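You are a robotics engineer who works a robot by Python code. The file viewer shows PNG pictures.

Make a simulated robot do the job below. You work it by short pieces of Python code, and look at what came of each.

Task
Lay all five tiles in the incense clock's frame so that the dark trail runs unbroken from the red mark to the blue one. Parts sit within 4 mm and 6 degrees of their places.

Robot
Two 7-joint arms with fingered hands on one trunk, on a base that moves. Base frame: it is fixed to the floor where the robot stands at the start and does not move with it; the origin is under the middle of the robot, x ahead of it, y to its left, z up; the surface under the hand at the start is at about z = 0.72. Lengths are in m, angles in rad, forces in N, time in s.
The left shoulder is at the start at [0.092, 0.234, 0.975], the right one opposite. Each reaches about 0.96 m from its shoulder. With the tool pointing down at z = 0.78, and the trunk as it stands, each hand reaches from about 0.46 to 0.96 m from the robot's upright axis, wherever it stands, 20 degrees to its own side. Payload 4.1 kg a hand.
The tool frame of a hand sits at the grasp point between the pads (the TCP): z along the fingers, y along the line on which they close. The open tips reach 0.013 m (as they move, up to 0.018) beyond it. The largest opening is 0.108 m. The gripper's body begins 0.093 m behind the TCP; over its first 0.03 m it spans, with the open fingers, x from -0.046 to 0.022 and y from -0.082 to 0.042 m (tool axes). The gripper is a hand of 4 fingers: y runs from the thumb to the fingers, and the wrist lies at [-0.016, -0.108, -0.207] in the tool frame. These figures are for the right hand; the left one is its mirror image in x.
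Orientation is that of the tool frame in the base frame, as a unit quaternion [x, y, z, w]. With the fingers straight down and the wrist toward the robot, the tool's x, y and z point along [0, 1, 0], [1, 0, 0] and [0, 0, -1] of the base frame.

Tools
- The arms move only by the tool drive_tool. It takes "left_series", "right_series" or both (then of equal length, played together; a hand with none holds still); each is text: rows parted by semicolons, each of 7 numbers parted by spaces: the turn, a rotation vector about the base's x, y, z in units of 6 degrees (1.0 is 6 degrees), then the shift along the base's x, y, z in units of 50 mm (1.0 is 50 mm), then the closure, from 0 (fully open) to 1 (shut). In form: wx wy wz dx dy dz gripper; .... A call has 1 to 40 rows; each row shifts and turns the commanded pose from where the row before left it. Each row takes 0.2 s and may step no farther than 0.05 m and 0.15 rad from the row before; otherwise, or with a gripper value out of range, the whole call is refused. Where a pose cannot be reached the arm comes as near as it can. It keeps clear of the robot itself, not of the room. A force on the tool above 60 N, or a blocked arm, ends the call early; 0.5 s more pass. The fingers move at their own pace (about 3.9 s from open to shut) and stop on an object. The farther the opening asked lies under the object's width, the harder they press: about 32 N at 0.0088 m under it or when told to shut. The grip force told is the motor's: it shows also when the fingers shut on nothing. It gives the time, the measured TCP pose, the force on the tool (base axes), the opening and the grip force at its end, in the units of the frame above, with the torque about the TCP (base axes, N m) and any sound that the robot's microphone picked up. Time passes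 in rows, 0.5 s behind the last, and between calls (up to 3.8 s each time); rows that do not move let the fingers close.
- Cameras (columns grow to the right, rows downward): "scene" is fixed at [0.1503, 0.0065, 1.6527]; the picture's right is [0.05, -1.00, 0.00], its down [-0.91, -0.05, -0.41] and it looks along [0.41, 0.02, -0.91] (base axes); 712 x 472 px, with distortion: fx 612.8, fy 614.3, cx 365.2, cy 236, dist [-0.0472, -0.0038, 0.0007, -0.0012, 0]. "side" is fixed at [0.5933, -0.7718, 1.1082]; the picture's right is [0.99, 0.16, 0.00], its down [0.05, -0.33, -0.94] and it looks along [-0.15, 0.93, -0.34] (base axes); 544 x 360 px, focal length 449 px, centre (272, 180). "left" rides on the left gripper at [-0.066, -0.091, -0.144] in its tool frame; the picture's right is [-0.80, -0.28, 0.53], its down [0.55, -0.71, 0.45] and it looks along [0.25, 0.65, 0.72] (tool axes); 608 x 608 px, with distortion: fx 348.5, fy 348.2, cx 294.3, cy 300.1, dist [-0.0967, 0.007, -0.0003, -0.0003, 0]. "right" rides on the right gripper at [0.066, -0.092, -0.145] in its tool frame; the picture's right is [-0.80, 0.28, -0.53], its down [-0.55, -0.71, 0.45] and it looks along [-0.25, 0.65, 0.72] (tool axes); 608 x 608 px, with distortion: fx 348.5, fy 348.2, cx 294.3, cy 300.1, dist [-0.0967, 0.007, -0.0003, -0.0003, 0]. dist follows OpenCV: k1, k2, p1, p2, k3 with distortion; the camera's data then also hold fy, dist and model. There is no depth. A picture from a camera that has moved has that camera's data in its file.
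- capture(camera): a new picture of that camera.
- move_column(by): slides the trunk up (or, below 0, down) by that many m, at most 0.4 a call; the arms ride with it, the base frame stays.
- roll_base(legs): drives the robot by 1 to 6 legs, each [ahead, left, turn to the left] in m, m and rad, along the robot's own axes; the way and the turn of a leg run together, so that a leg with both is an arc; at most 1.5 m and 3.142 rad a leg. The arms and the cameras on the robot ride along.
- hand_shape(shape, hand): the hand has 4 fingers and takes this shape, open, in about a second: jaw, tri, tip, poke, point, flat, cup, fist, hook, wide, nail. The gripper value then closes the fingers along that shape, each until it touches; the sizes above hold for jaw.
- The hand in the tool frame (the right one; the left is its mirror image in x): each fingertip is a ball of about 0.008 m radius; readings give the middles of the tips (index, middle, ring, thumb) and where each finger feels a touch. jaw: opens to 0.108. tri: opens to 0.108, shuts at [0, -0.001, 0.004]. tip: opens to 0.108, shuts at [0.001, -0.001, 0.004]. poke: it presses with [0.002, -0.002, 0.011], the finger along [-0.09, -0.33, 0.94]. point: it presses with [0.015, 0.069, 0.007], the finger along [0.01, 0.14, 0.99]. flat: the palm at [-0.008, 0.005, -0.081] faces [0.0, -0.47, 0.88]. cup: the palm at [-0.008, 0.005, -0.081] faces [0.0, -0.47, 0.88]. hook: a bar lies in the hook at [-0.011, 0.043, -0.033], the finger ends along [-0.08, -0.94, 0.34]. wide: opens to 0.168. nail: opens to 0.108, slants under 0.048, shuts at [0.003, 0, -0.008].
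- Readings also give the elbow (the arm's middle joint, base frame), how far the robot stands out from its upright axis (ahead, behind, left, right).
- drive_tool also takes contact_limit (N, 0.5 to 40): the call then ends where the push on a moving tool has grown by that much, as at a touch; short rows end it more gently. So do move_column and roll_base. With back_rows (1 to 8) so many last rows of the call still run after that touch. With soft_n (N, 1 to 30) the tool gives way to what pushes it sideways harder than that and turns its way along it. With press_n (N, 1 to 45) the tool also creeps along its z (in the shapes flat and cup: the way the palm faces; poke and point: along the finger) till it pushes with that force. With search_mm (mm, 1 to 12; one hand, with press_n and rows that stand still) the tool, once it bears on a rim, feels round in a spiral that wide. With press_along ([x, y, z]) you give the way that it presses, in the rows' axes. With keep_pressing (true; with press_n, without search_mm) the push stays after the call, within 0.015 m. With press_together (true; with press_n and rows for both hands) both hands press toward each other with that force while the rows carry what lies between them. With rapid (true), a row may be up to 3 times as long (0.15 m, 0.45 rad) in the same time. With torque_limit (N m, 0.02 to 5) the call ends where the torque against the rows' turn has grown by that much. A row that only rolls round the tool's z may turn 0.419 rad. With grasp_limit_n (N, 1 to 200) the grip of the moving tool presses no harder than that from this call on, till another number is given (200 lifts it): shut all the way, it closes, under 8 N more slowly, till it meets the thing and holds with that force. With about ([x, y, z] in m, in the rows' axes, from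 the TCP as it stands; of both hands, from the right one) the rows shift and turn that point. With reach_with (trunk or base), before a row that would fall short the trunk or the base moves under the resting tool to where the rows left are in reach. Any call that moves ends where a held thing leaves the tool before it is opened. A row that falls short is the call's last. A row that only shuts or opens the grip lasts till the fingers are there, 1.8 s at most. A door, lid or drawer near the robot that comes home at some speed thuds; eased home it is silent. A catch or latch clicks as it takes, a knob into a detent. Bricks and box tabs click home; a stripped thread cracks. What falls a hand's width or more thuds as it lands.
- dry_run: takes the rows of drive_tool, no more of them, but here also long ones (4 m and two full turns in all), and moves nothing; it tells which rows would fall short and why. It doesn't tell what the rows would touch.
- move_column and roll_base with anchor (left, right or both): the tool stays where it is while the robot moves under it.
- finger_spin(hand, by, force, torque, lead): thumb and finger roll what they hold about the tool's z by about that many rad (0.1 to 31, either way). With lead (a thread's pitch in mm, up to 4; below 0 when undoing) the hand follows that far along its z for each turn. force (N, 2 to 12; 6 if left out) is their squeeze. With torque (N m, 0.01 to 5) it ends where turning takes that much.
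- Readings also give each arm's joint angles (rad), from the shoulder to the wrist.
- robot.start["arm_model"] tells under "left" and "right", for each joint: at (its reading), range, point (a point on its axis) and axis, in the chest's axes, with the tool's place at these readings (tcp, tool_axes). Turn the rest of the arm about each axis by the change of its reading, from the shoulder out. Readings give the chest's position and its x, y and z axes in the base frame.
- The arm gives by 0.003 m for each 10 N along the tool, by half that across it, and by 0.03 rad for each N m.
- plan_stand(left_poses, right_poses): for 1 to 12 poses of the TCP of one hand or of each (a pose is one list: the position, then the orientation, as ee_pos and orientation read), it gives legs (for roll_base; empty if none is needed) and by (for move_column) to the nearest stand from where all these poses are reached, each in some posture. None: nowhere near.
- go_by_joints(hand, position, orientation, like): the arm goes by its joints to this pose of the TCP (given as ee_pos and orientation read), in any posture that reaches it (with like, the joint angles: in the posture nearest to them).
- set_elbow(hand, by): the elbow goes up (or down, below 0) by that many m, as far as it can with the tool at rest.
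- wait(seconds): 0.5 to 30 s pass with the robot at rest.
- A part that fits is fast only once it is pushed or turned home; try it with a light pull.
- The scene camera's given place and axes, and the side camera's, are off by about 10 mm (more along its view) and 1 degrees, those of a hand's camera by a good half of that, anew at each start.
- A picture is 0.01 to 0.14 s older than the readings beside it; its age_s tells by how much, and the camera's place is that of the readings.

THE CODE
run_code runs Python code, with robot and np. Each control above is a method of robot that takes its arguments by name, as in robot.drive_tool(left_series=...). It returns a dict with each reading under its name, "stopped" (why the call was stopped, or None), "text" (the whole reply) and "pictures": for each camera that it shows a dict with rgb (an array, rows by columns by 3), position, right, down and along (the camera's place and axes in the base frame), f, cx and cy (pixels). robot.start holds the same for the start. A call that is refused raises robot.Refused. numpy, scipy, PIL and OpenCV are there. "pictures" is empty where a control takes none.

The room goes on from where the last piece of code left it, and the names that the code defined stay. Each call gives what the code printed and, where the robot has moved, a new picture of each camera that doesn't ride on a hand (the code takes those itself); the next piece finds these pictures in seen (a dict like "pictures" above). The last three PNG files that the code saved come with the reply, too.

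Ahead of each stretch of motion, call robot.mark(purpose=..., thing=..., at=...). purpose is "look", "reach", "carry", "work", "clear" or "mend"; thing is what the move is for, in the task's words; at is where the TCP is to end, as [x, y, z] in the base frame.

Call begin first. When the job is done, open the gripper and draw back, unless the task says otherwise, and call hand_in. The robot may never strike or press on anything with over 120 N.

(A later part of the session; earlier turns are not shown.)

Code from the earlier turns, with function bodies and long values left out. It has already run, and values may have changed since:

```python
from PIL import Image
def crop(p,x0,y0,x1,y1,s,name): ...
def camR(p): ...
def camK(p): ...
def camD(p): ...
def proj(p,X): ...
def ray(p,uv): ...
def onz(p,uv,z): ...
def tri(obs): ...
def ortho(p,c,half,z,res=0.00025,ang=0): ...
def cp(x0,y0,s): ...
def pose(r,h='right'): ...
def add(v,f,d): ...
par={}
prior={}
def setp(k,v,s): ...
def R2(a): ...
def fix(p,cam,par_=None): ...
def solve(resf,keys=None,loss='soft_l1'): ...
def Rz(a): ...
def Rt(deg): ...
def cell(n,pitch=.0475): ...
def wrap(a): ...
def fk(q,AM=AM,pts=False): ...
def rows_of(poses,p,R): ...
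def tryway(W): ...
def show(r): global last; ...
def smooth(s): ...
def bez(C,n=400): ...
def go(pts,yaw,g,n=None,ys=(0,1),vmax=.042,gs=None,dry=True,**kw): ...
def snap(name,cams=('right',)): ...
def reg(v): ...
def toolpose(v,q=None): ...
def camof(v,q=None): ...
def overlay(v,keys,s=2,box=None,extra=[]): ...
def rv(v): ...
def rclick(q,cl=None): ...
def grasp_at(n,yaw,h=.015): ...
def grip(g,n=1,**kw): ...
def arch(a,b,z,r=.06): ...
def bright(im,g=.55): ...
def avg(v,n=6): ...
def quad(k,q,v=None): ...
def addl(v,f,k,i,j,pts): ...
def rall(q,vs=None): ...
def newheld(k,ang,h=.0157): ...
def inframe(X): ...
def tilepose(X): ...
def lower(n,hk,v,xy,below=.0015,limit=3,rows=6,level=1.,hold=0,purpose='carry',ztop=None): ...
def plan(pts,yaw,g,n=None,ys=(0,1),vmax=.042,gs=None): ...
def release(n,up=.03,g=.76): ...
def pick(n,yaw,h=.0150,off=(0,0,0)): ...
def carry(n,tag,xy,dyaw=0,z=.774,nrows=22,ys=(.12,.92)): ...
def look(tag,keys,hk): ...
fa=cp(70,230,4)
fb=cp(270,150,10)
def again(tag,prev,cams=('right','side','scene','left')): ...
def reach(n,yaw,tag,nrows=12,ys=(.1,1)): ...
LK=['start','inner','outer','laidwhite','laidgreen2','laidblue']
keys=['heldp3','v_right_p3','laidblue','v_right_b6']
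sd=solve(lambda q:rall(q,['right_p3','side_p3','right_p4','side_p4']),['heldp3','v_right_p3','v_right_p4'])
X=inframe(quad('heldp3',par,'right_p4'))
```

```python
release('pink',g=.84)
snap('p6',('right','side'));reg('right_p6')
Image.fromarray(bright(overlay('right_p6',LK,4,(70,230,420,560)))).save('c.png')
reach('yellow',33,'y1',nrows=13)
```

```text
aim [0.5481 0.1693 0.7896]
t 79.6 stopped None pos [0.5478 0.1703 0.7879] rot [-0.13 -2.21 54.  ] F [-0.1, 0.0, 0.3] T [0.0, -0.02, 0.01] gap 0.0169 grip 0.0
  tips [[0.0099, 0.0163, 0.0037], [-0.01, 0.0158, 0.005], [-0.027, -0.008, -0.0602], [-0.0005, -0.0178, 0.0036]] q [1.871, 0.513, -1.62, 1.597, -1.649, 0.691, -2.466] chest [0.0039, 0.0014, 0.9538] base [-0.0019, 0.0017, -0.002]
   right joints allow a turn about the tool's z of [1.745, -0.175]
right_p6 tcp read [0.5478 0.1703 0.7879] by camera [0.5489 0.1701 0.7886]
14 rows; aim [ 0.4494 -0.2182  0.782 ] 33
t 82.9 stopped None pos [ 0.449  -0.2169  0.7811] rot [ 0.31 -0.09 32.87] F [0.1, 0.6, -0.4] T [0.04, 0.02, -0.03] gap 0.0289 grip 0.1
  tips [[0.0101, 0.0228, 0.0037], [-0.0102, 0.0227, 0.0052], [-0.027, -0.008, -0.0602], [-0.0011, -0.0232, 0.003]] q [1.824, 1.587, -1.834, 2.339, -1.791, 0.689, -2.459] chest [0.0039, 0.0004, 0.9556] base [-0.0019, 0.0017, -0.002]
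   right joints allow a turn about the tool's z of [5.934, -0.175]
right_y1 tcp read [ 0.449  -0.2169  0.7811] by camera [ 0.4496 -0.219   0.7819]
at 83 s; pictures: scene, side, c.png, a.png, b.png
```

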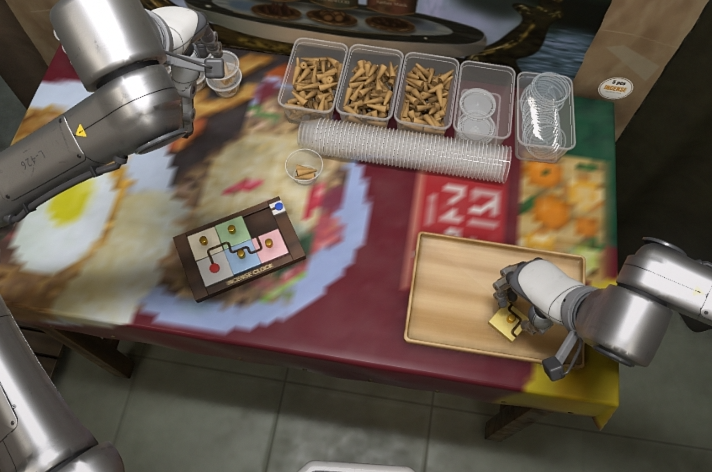

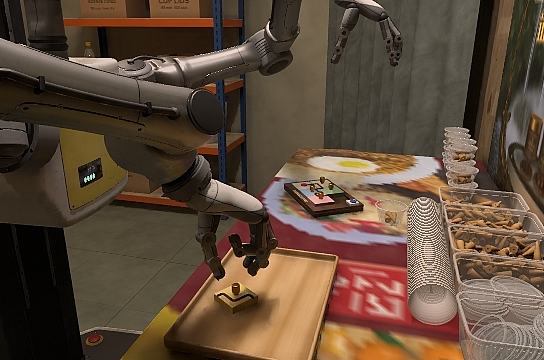

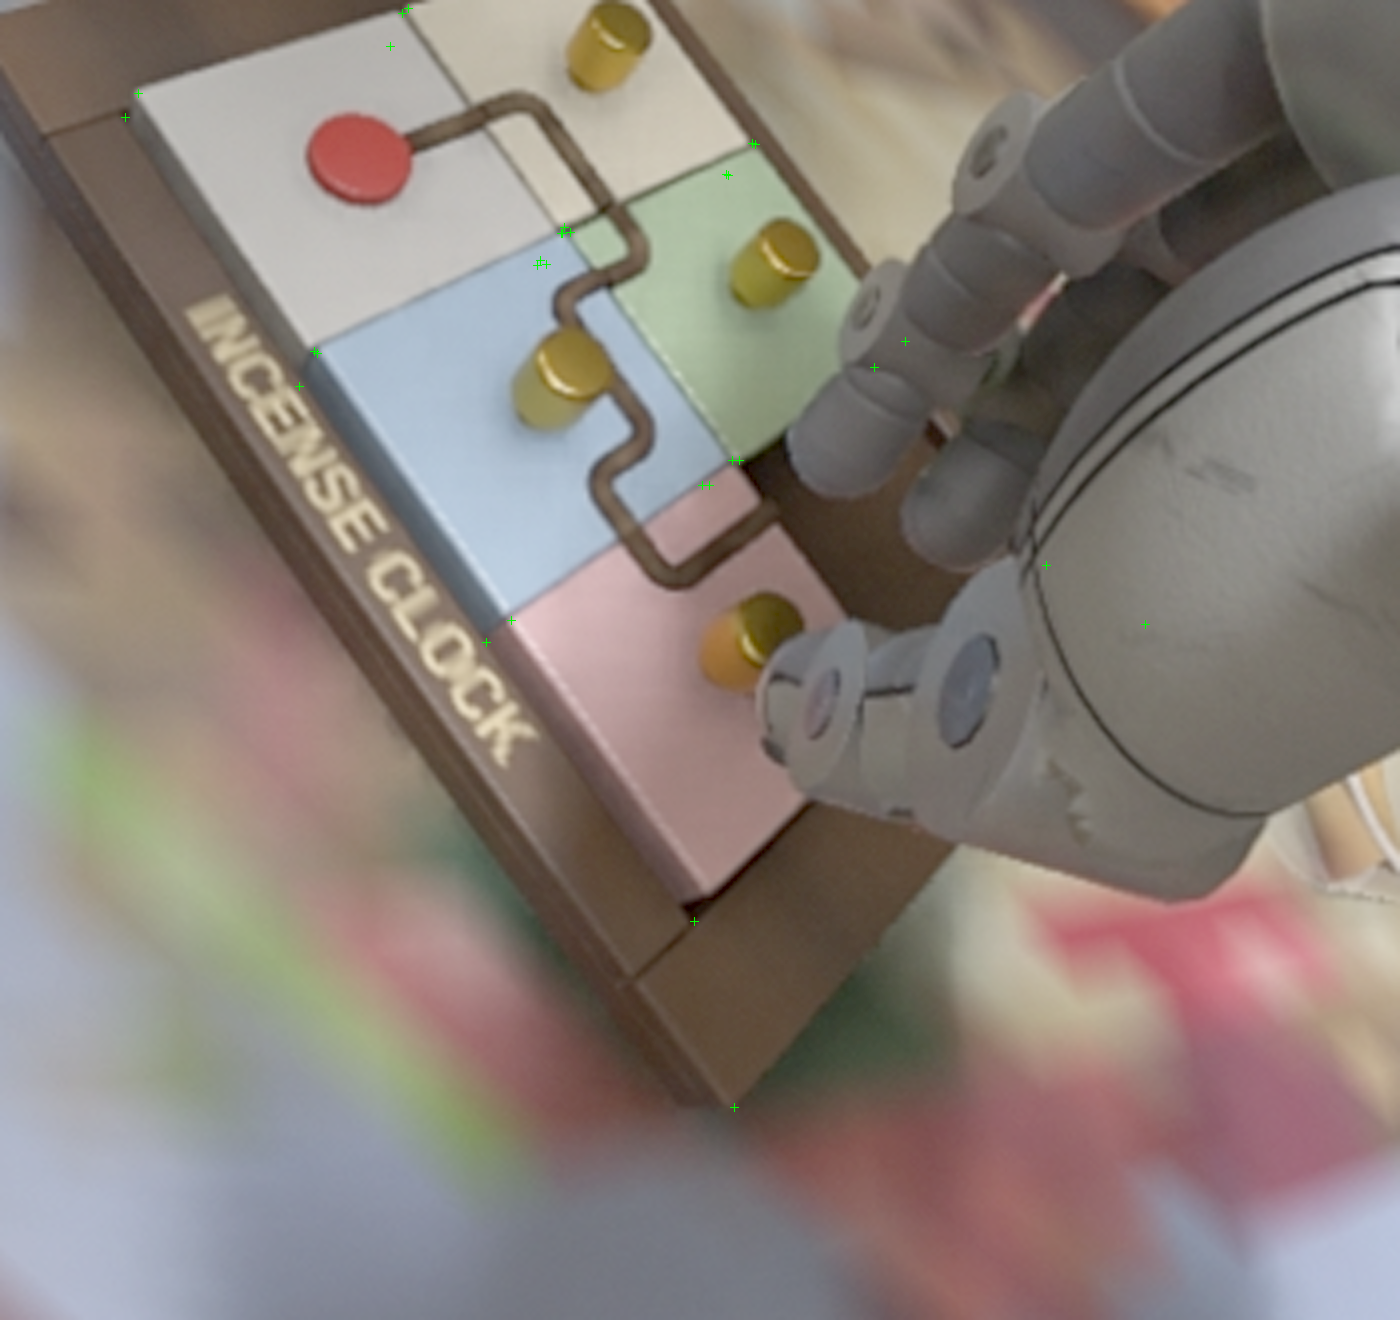

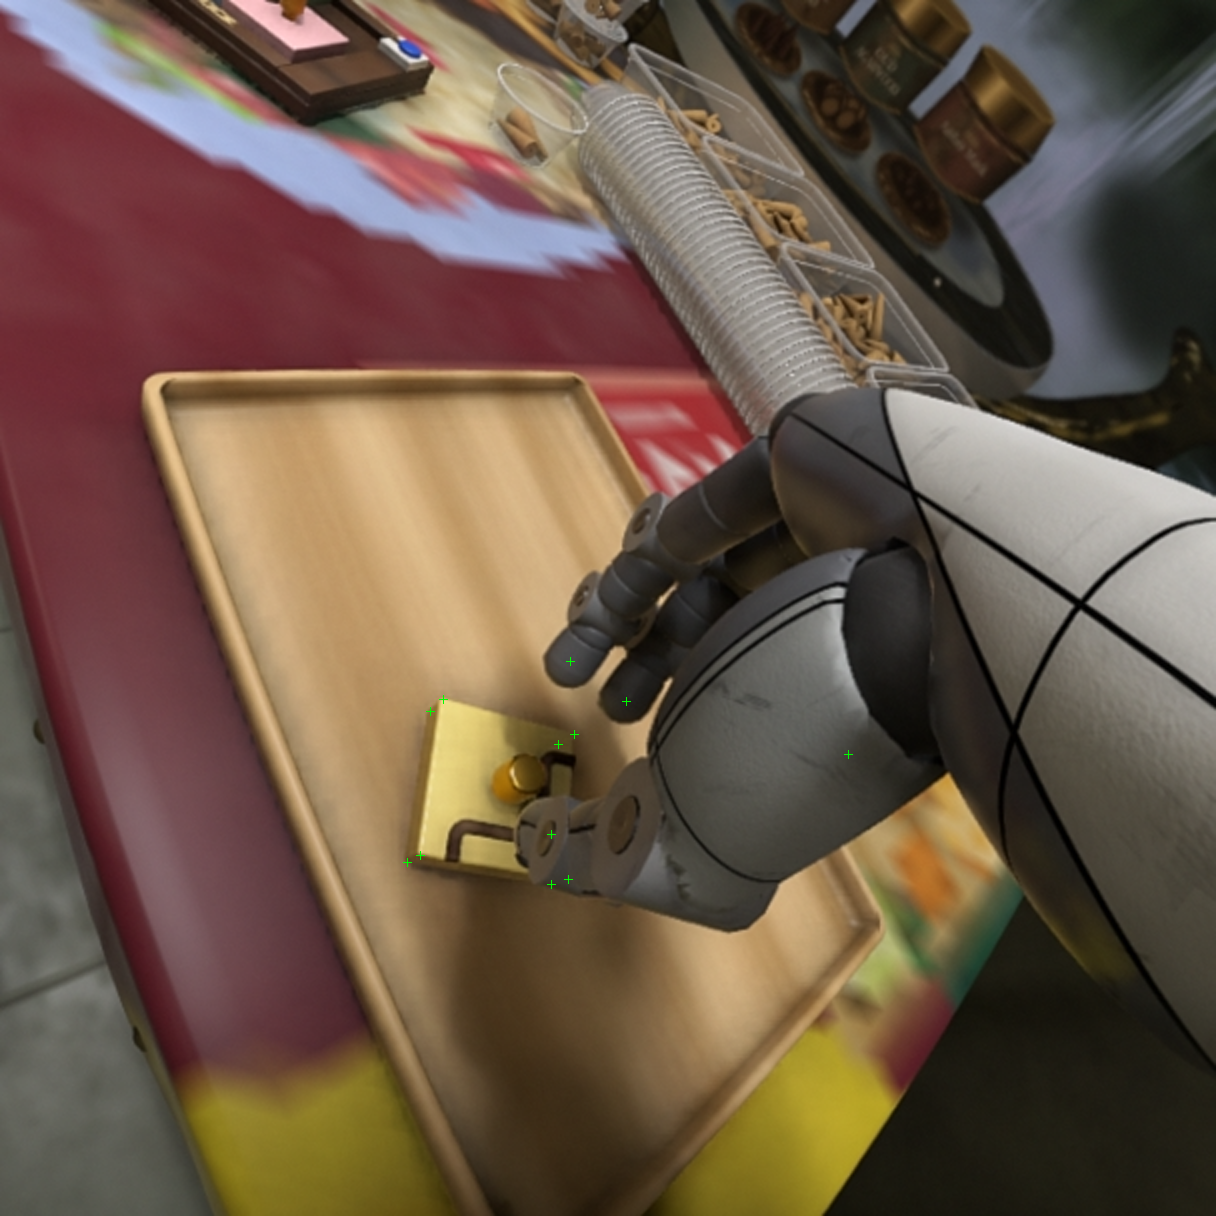

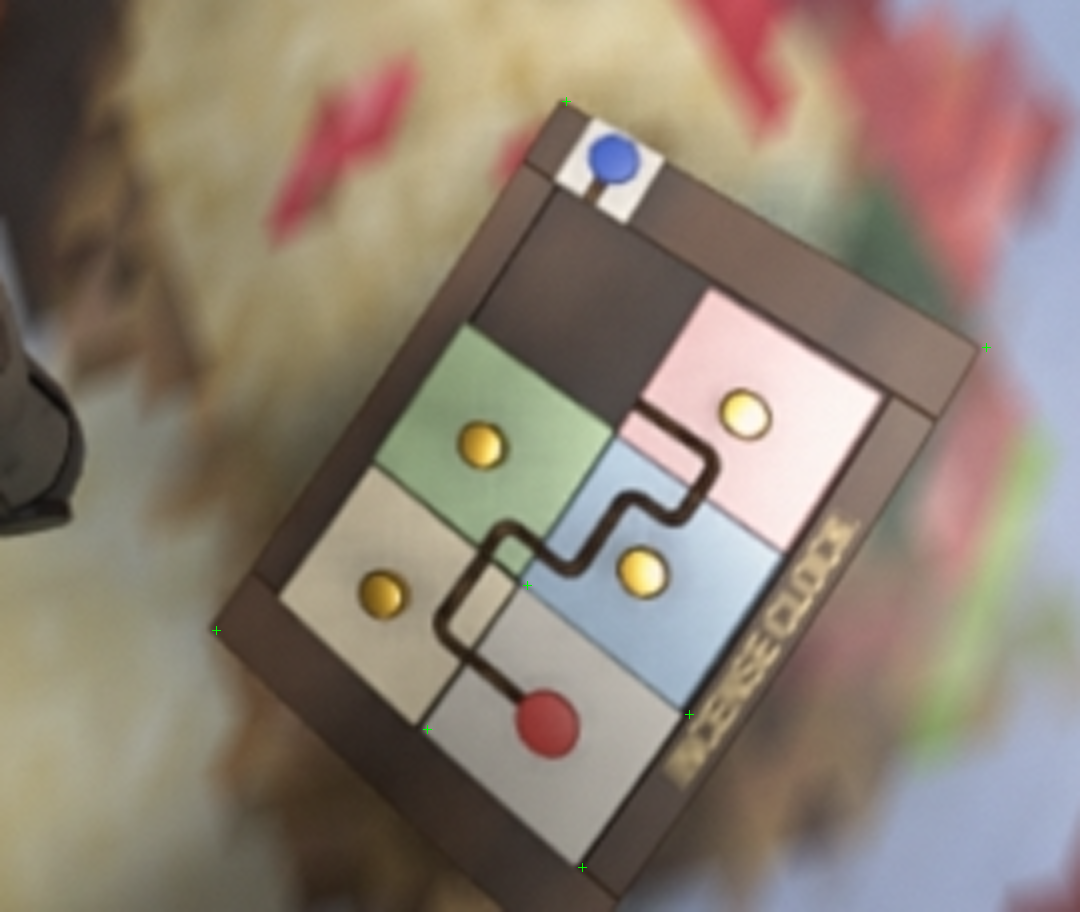

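```python
setp('laidpink',cell('pink'),[.01,.01,.2])
add('right_p6',fa,dict(laidpink=[(733,464),(510,620),(707,895)],laidblue=[(732,459),(562,230),(314,347),(508,617)],laidgreen2=[(569,228),(740,459),None,(756,143)],start=[None,None,(137,89),(311,344)],inner=[None,None,(126,111),(692,919)],outer=[None,None,None,(732,1105)]))
addl('right_p6',fa,'laidpink',0,3,[(846,616)]);addl('right_p6',fa,'laidpink',2,3,[(806,801)])
sd=solve(lambda q:rall(q,['right_p6','right_b6','right_p3']),['laidpink','v_right_p6','laidgreen2'])
for k in('laidpink','laidgreen2'): print(inframe(quad(k,par))[:4].round(1))
r=pick('yellow',33,.0163)
assert sum(t is not None for t in r['right_touch'])==3 and not r['stopped']
snap('y2',('right',));reg('right_y2')
carry('yellow','y3',(47.,23.6),dyaw=.5,nrows=18,z=.776)
LK.append('laidpink')
look('y3',LK,'heldy3')
```

```text
[[ 23.2  -0.3 742.8]
 [ 23.  -46.8 742.8]
 [ 69.5 -47.  742.8]
 [ 69.7  -0.5 742.8]]
[[-23.9   1.  742.8]
 [ 22.7   1.2 742.8]
 [ 22.5  47.8 742.8]
 [-24.1  47.6 742.8]]
aim [ 0.4501 -0.2187  0.7513]
t 86.2 stopped None pos [ 0.4521 -0.219   0.7509] rot [ 0.31 -0.09 32.87] F [0.2, 0.2, 1.5] T [-0.02, -0.02, -0.02] gap 0.0022 grip 7.9
  tips [[0.0097, 0.0088, 0.0041], [-0.0102, 0.0044, 0.0025], [-0.0276, -0.0083, -0.0655], [0.0013, -0.0107, 0.0028]] q [1.749, 1.55, -1.836, 2.34, -1.918, 0.66, -2.372] chest [0.0039, 0.0004, 0.9556] base [-0.0019, 0.0017, -0.002]
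   left_mean force [-0.07, 0.0, -0.03]
   right_mean force [-0.04, -0.27, 0.2]
   right_touch [[0.0064, 0.0051, 0.0046], [-0.0044, 0.0029, 0.0033], None, [0.0019, -0.0058, 0.0031]]
   right joints allow a turn about the tool's z of [5.76, -0.175]
right_y2 tcp read [ 0.4521 -0.219   0.7509] by camera [ 0.4526 -0.2199  0.7505]
18 rows; aim [0.5893 0.1917 0.776 ] 11.222929899230913
t 91.1 stopped None pos [0.5901 0.1917 0.7756] rot [ 0.   0.  11.2] F [0.5, -0.4, -1.1] T [0.0, -0.03, 0.03] gap 0.0032 grip 8.1
  tips [[0.0097, 0.0088, 0.0041], [-0.0089, 0.0052, 0.0032], [-0.0269, -0.004, -0.0708], [0.0013, -0.0107, 0.0028]] q [1.937, 0.288, -1.62, 1.386, -1.819, 1.121, -1.702] chest [0.0038, 0.0013, 0.956] base [-0.0019, 0.0017, -0.002]
   right_touch [[0.0067, 0.0053, 0.0049], [-0.0036, 0.0041, 0.0035], None, [0.0015, -0.0046, 0.0035]]
   right joints allow a turn about the tool's z of [0.349, -0.873]
right_y3 tcp read [0.5901 0.1917 0.7756] by camera [0.5909 0.1904 0.7749]
at 91 s; pictures: scene, side, a.png, b.png, c.png
```

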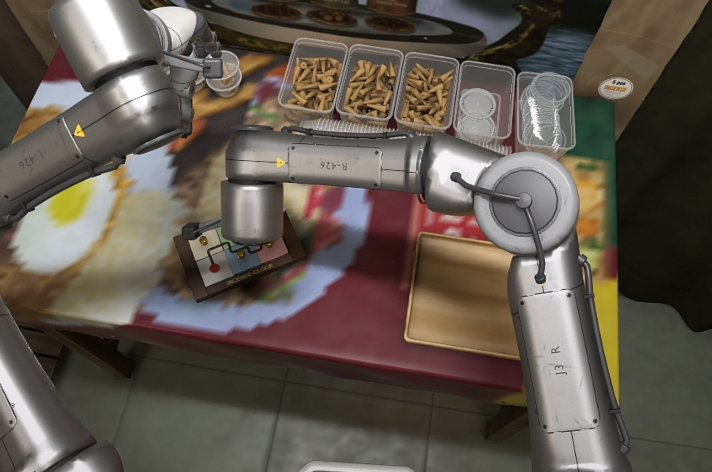

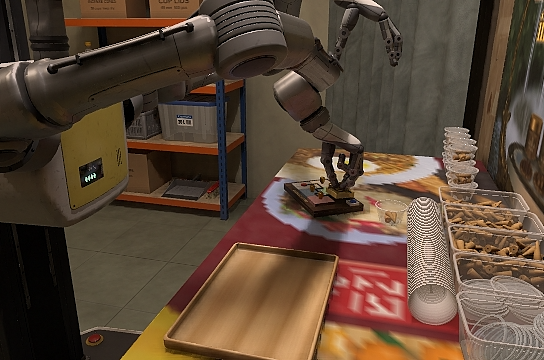

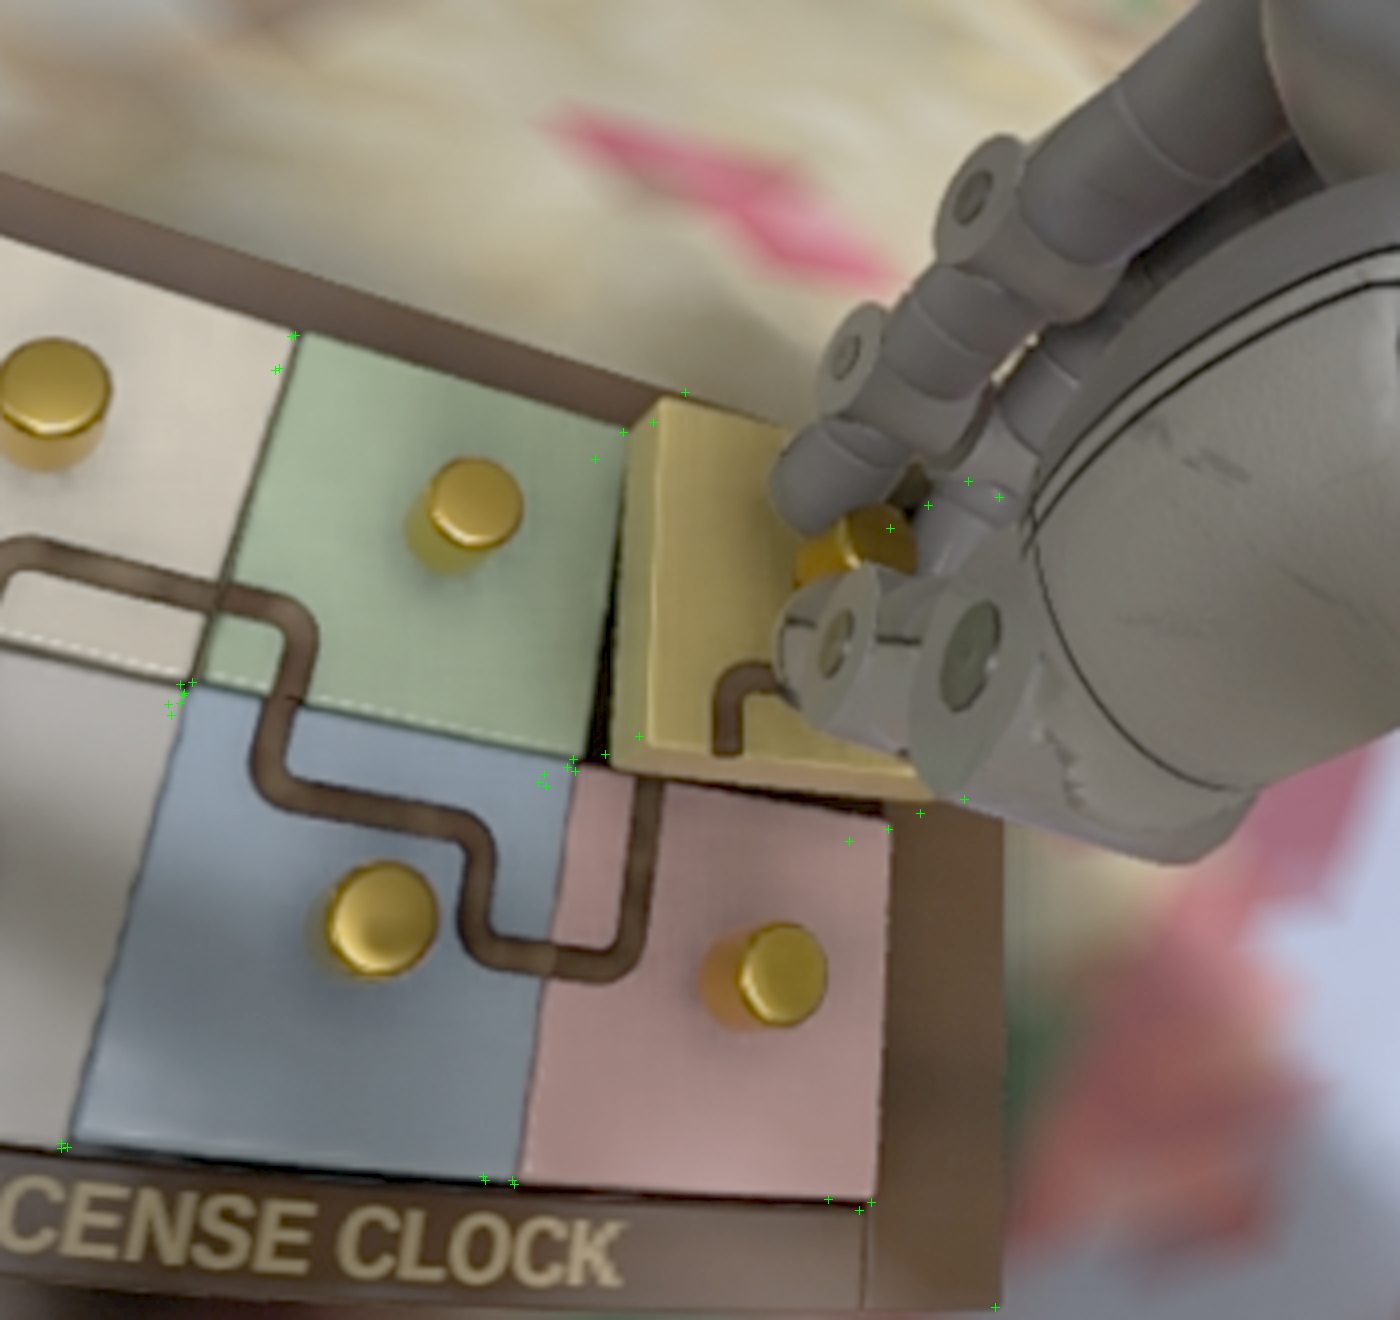

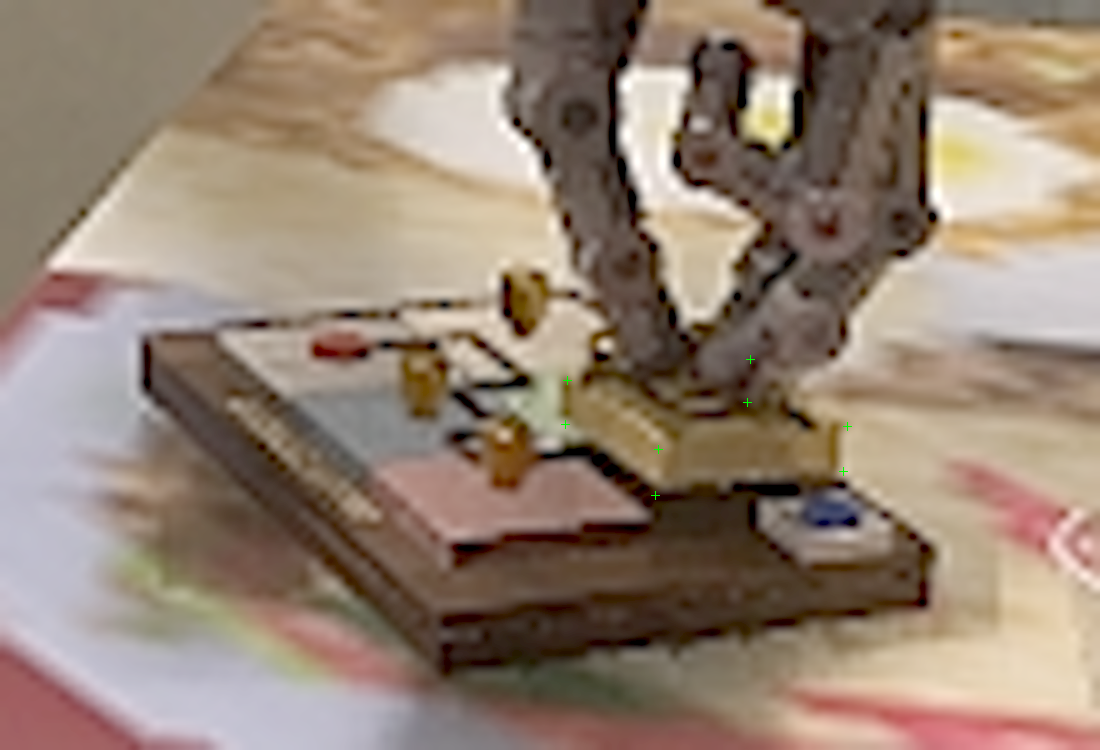

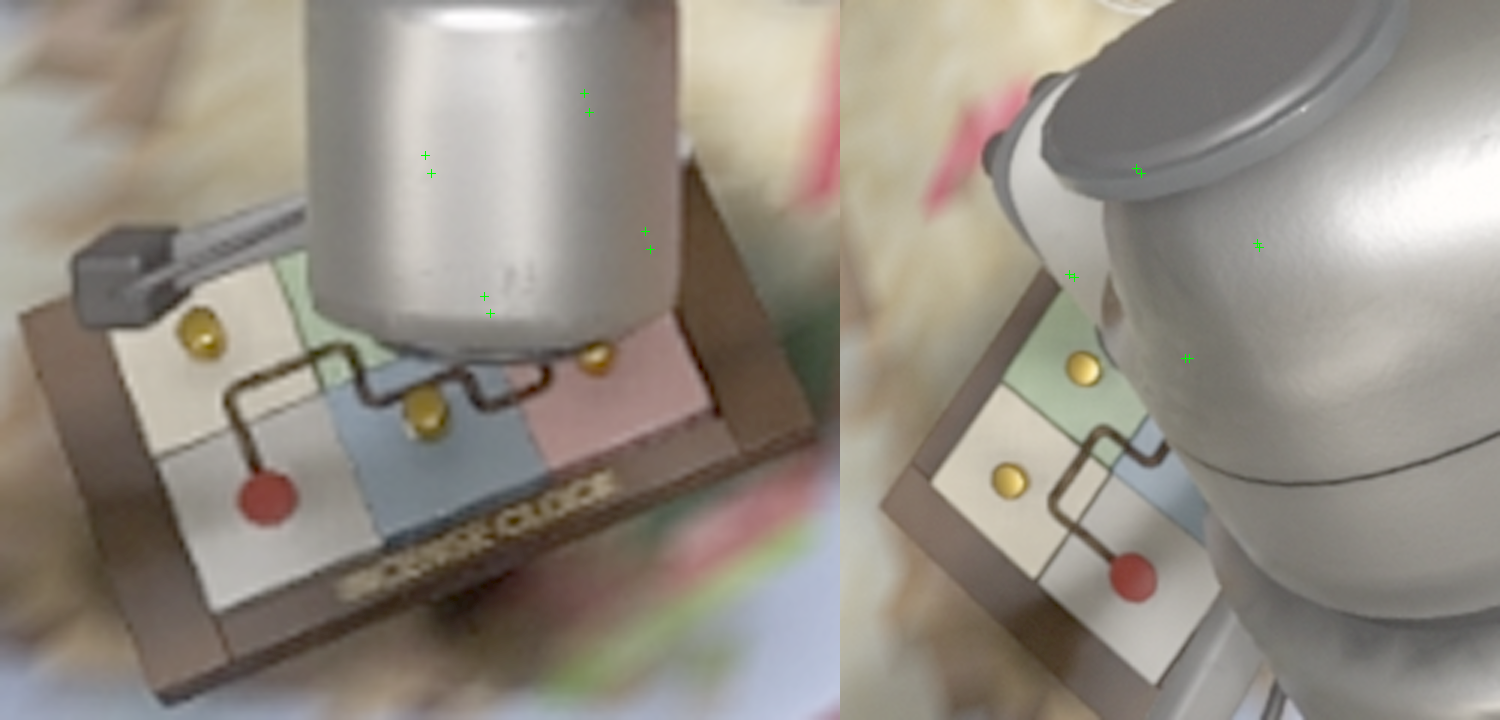

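```python
prior['heldy3'][1][4:]=.05;prior['heldy3'][1][:2]=.0012
add('right_y3',fa,dict(heldy3=[None,None,(663,395),(647,746),None,None,(628,428),(610,769)],laidpink=[(578,765),(520,1183),(875,1200),(891,824)],laidgreen2=[(199,680),(582,758),(626,430),(302,332)],laidblue=[None,(192,687),(71,1144),None],inner=[None,None,None,(868,1208)],outer=[None,None,None,(1002,1307)]))
addl('right_y3',fa,'heldy3',1,2,[(785,428)]);addl('right_y3',fa,'heldy3',3,0,[(910,769)]);addl('right_y3',fa,'heldy3',7,4,[(880,799)]);addl('right_y3',fa,'outer',0,3,[(1004,825)]);addl('right_y3',fa,'outer',0,1,[(10,175),(650,391)])
add('side_y3',fb,dict(heldy3=[(676,447),(839,433),None,(570,378),(672,492),(836,478),None,(568,424)],laidpink=[None,(372,469),(455,544),(651,521)]))
keys=['heldy3','v_right_y3','laidpink','laidgreen2','v_right_p6','cam_side']
sd=solve(rall,keys)
for k in keys: print(k,par[k],sd[k])
X=inframe(quad('heldy3',par,'right_y3'));print(X.round(1),X.mean(0))
for k in('laidpink','laidgreen2'): print(inframe(quad(k,par))[:4].round(1))
print((rall(par,['right_y3'])*.4).round(1),(rall(par,['side_y3'])*.4).round(1))
Image.fromarray(bright(overlay('right_y3',['heldy3'],10,(200,310,330,450),[quad(k,par)[:4] for k in('laidpink','laidgreen2')]))).save('a.png')
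avg('side_y3',6)
Image.fromarray(bright(overlay('side_y3',[],16,(310,175,370,215),[quad('heldy3',par,'right_y3'),quad('laidpink',par)[:4]]))).save('b.png')
```

```text
heldy3 [ 0.0021  0.0014  0.0157 -2.7675  0.0096  0.0482] [0.0001 0.0002 0.0004 0.0049 0.0117 0.0084]
v_right_y3 [-0.0005  0.0003 -0.0009 -0.     -0.0015  0.0021] [0.0001 0.0001 0.0002 0.0021 0.0027 0.0013]
laidpink [0.5486 0.1712 0.4938] [0.0001 0.0001 0.003 ]
laidgreen2 [0.5686 0.235  2.07  ] [0.0001 0.0001 0.0029]
v_right_p6 [ 0.0005 -0.0001 -0.0006 -0.001  -0.0004  0.0035] [0.0002 0.0002 0.0003 0.0024 0.0025 0.0015]
cam_side [ 0.0036 -0.002  -0.0022  0.0098 -0.0016 -0.0052] [0.001  0.0009 0.0009 0.001  0.001  0.0018]
[[ 71.1   3.1 759.1]
 [ 67.4  49.5 757.2]
 [ 21.1  45.8 758.4]
 [ 24.8  -0.5 760.3]
 [ 70.9   2.6 748.2]
 [ 67.2  49.  746.3]
 [ 20.8  45.3 747.6]
 [ 24.5  -1.  749.5]] [ 45.9748  24.2295 753.3173]
[[ 22.8  -0.3 742.8]
 [ 22.9 -46.8 742.8]
 [ 69.4 -46.8 742.8]
 [ 69.4  -0.2 742.8]]
[[-23.8   0.9 742.8]
 [ 22.7   1.2 742.8]
 [ 22.5  47.7 742.8]
 [-24.1  47.4 742.8]]
[-0.2  0.4  0.2 -0.1  0.1  0.3  0.  -0.6  0.2  0.8 -0.1 -0.2  0.4 -0.2  0.2  0.4 -0.1 -0.1 -0.5 -0.4  0.6  0.  -0.2 -0.1 -0.7  0.9  0.3 -0.  -0.8  0.2 -0.2
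 -0.  -0.1 -1.6  0.8  0.   0.2 -1.5] [-0.9  0.3  0.8 -0.3 -0.7  0.  -1.   0.4  0.5 -0.3 -1.  -0.2 -0.2  0.  -0.2 -0.2 -0.5 -0.3]
at 91 s; pictures: a.png, b.png
```

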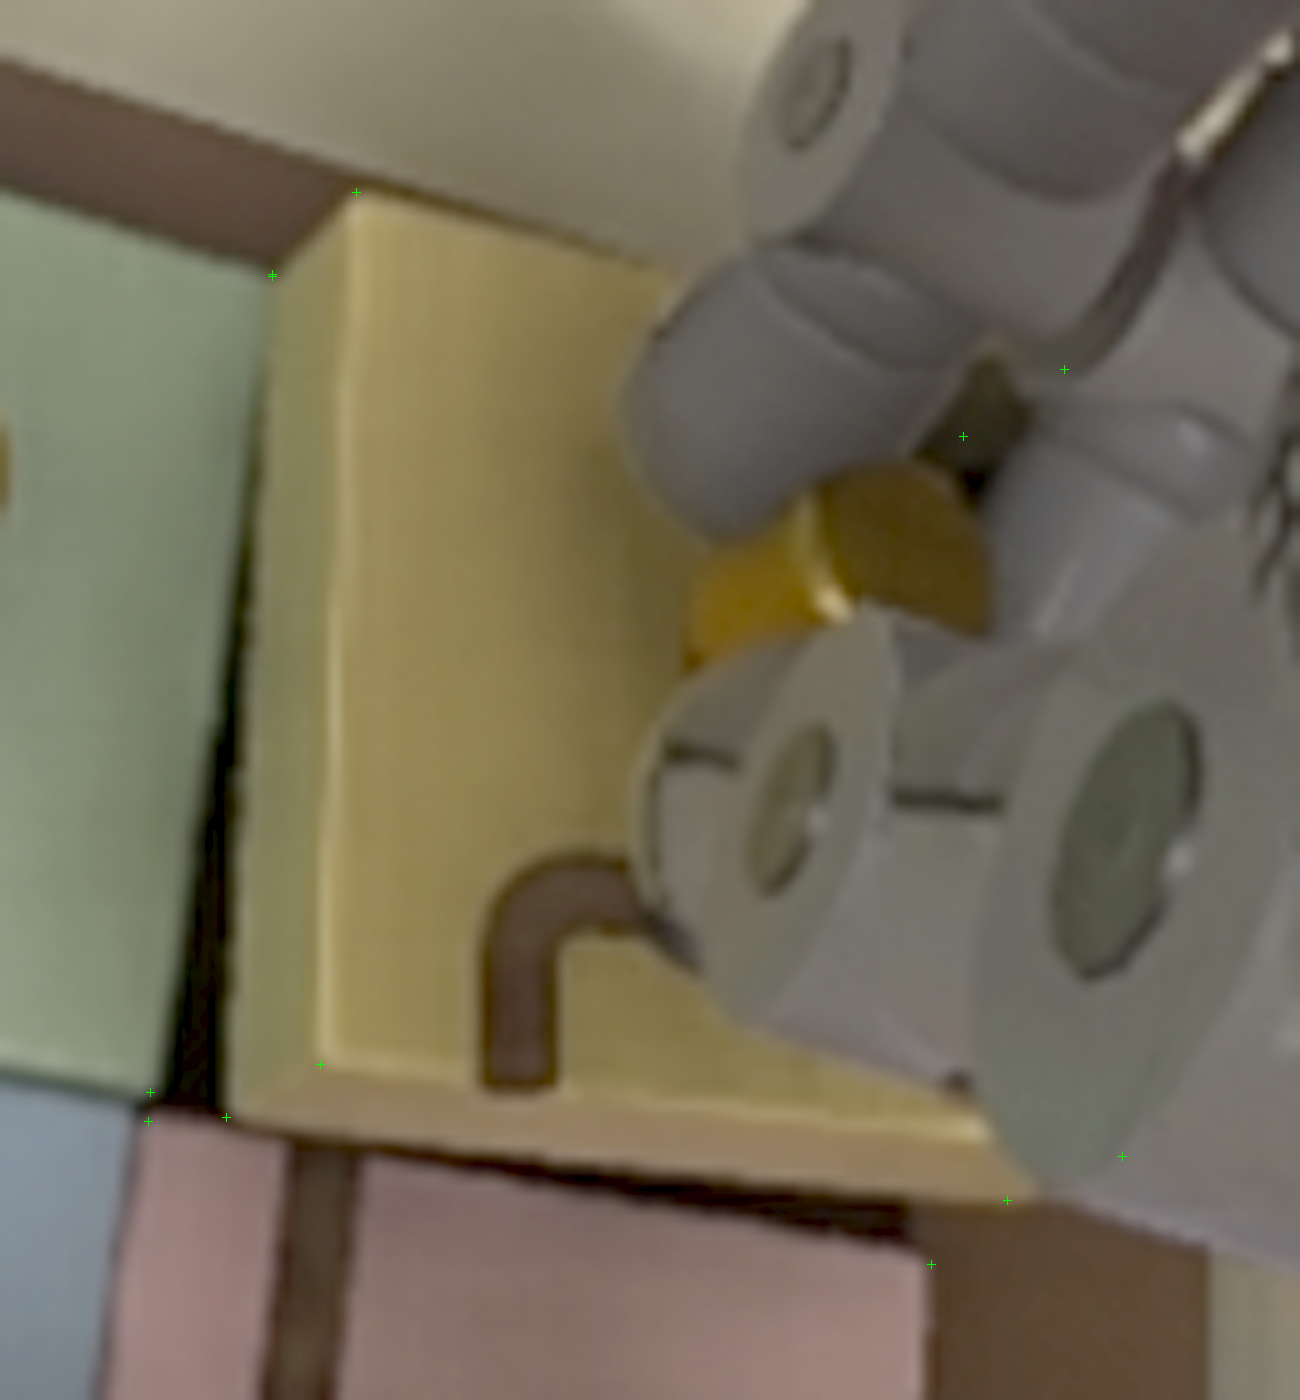

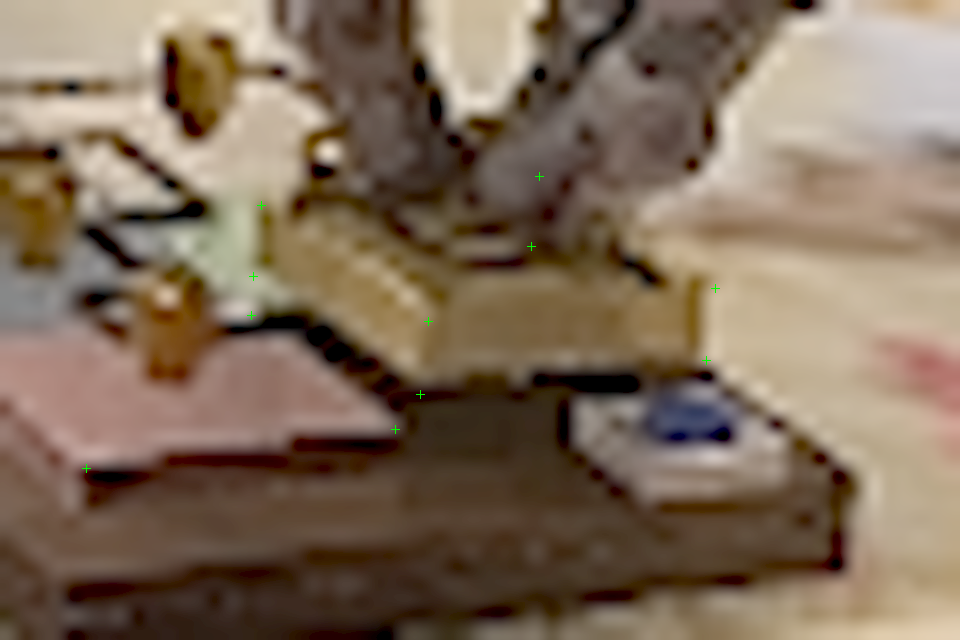

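```python
r=lower('yellow','heldy3','right_y3',(47.0,23.85),level=.8,rows=3,limit=4,ztop=.7555)
again('y4','y3');look('y4',LK,'heldy4')
```

```text
shift [-0.8688 -0.949  -3.2946] turn [-0.1112 -2.2592 -4.517 ]
aim [0.5884 0.1907 0.7727]
t 92.2 stopped None pos [0.5877 0.1903 0.772 ] rot [-0.3  -2.42  6.49] F [0.2, 0.3, -1.8] T [-0.03, -0.01, -0.04] gap 0.0032 grip 8.2
  tips [[0.0097, 0.0088, 0.0041], [-0.0089, 0.0052, 0.0032], [-0.0269, -0.004, -0.0708], [0.0012, -0.0111, 0.0014]] q [1.96, 0.264, -1.641, 1.407, -1.861, 1.166, -1.571] chest [0.0038, 0.0014, 0.956] base [-0.0019, 0.0017, -0.002]
   right_touch [[0.0057, 0.0062, 0.0048], [-0.0038, 0.0036, 0.0036], None, [0.0019, -0.005, 0.0025]]
   right joints allow a turn about the tool's z of [0.349, -0.873]
right_y4 tcp read [0.5877 0.1903 0.772 ] by camera [0.5896 0.1886 0.771 ]
at 92 s; pictures: scene, side, a.png, b.png, c.png
```

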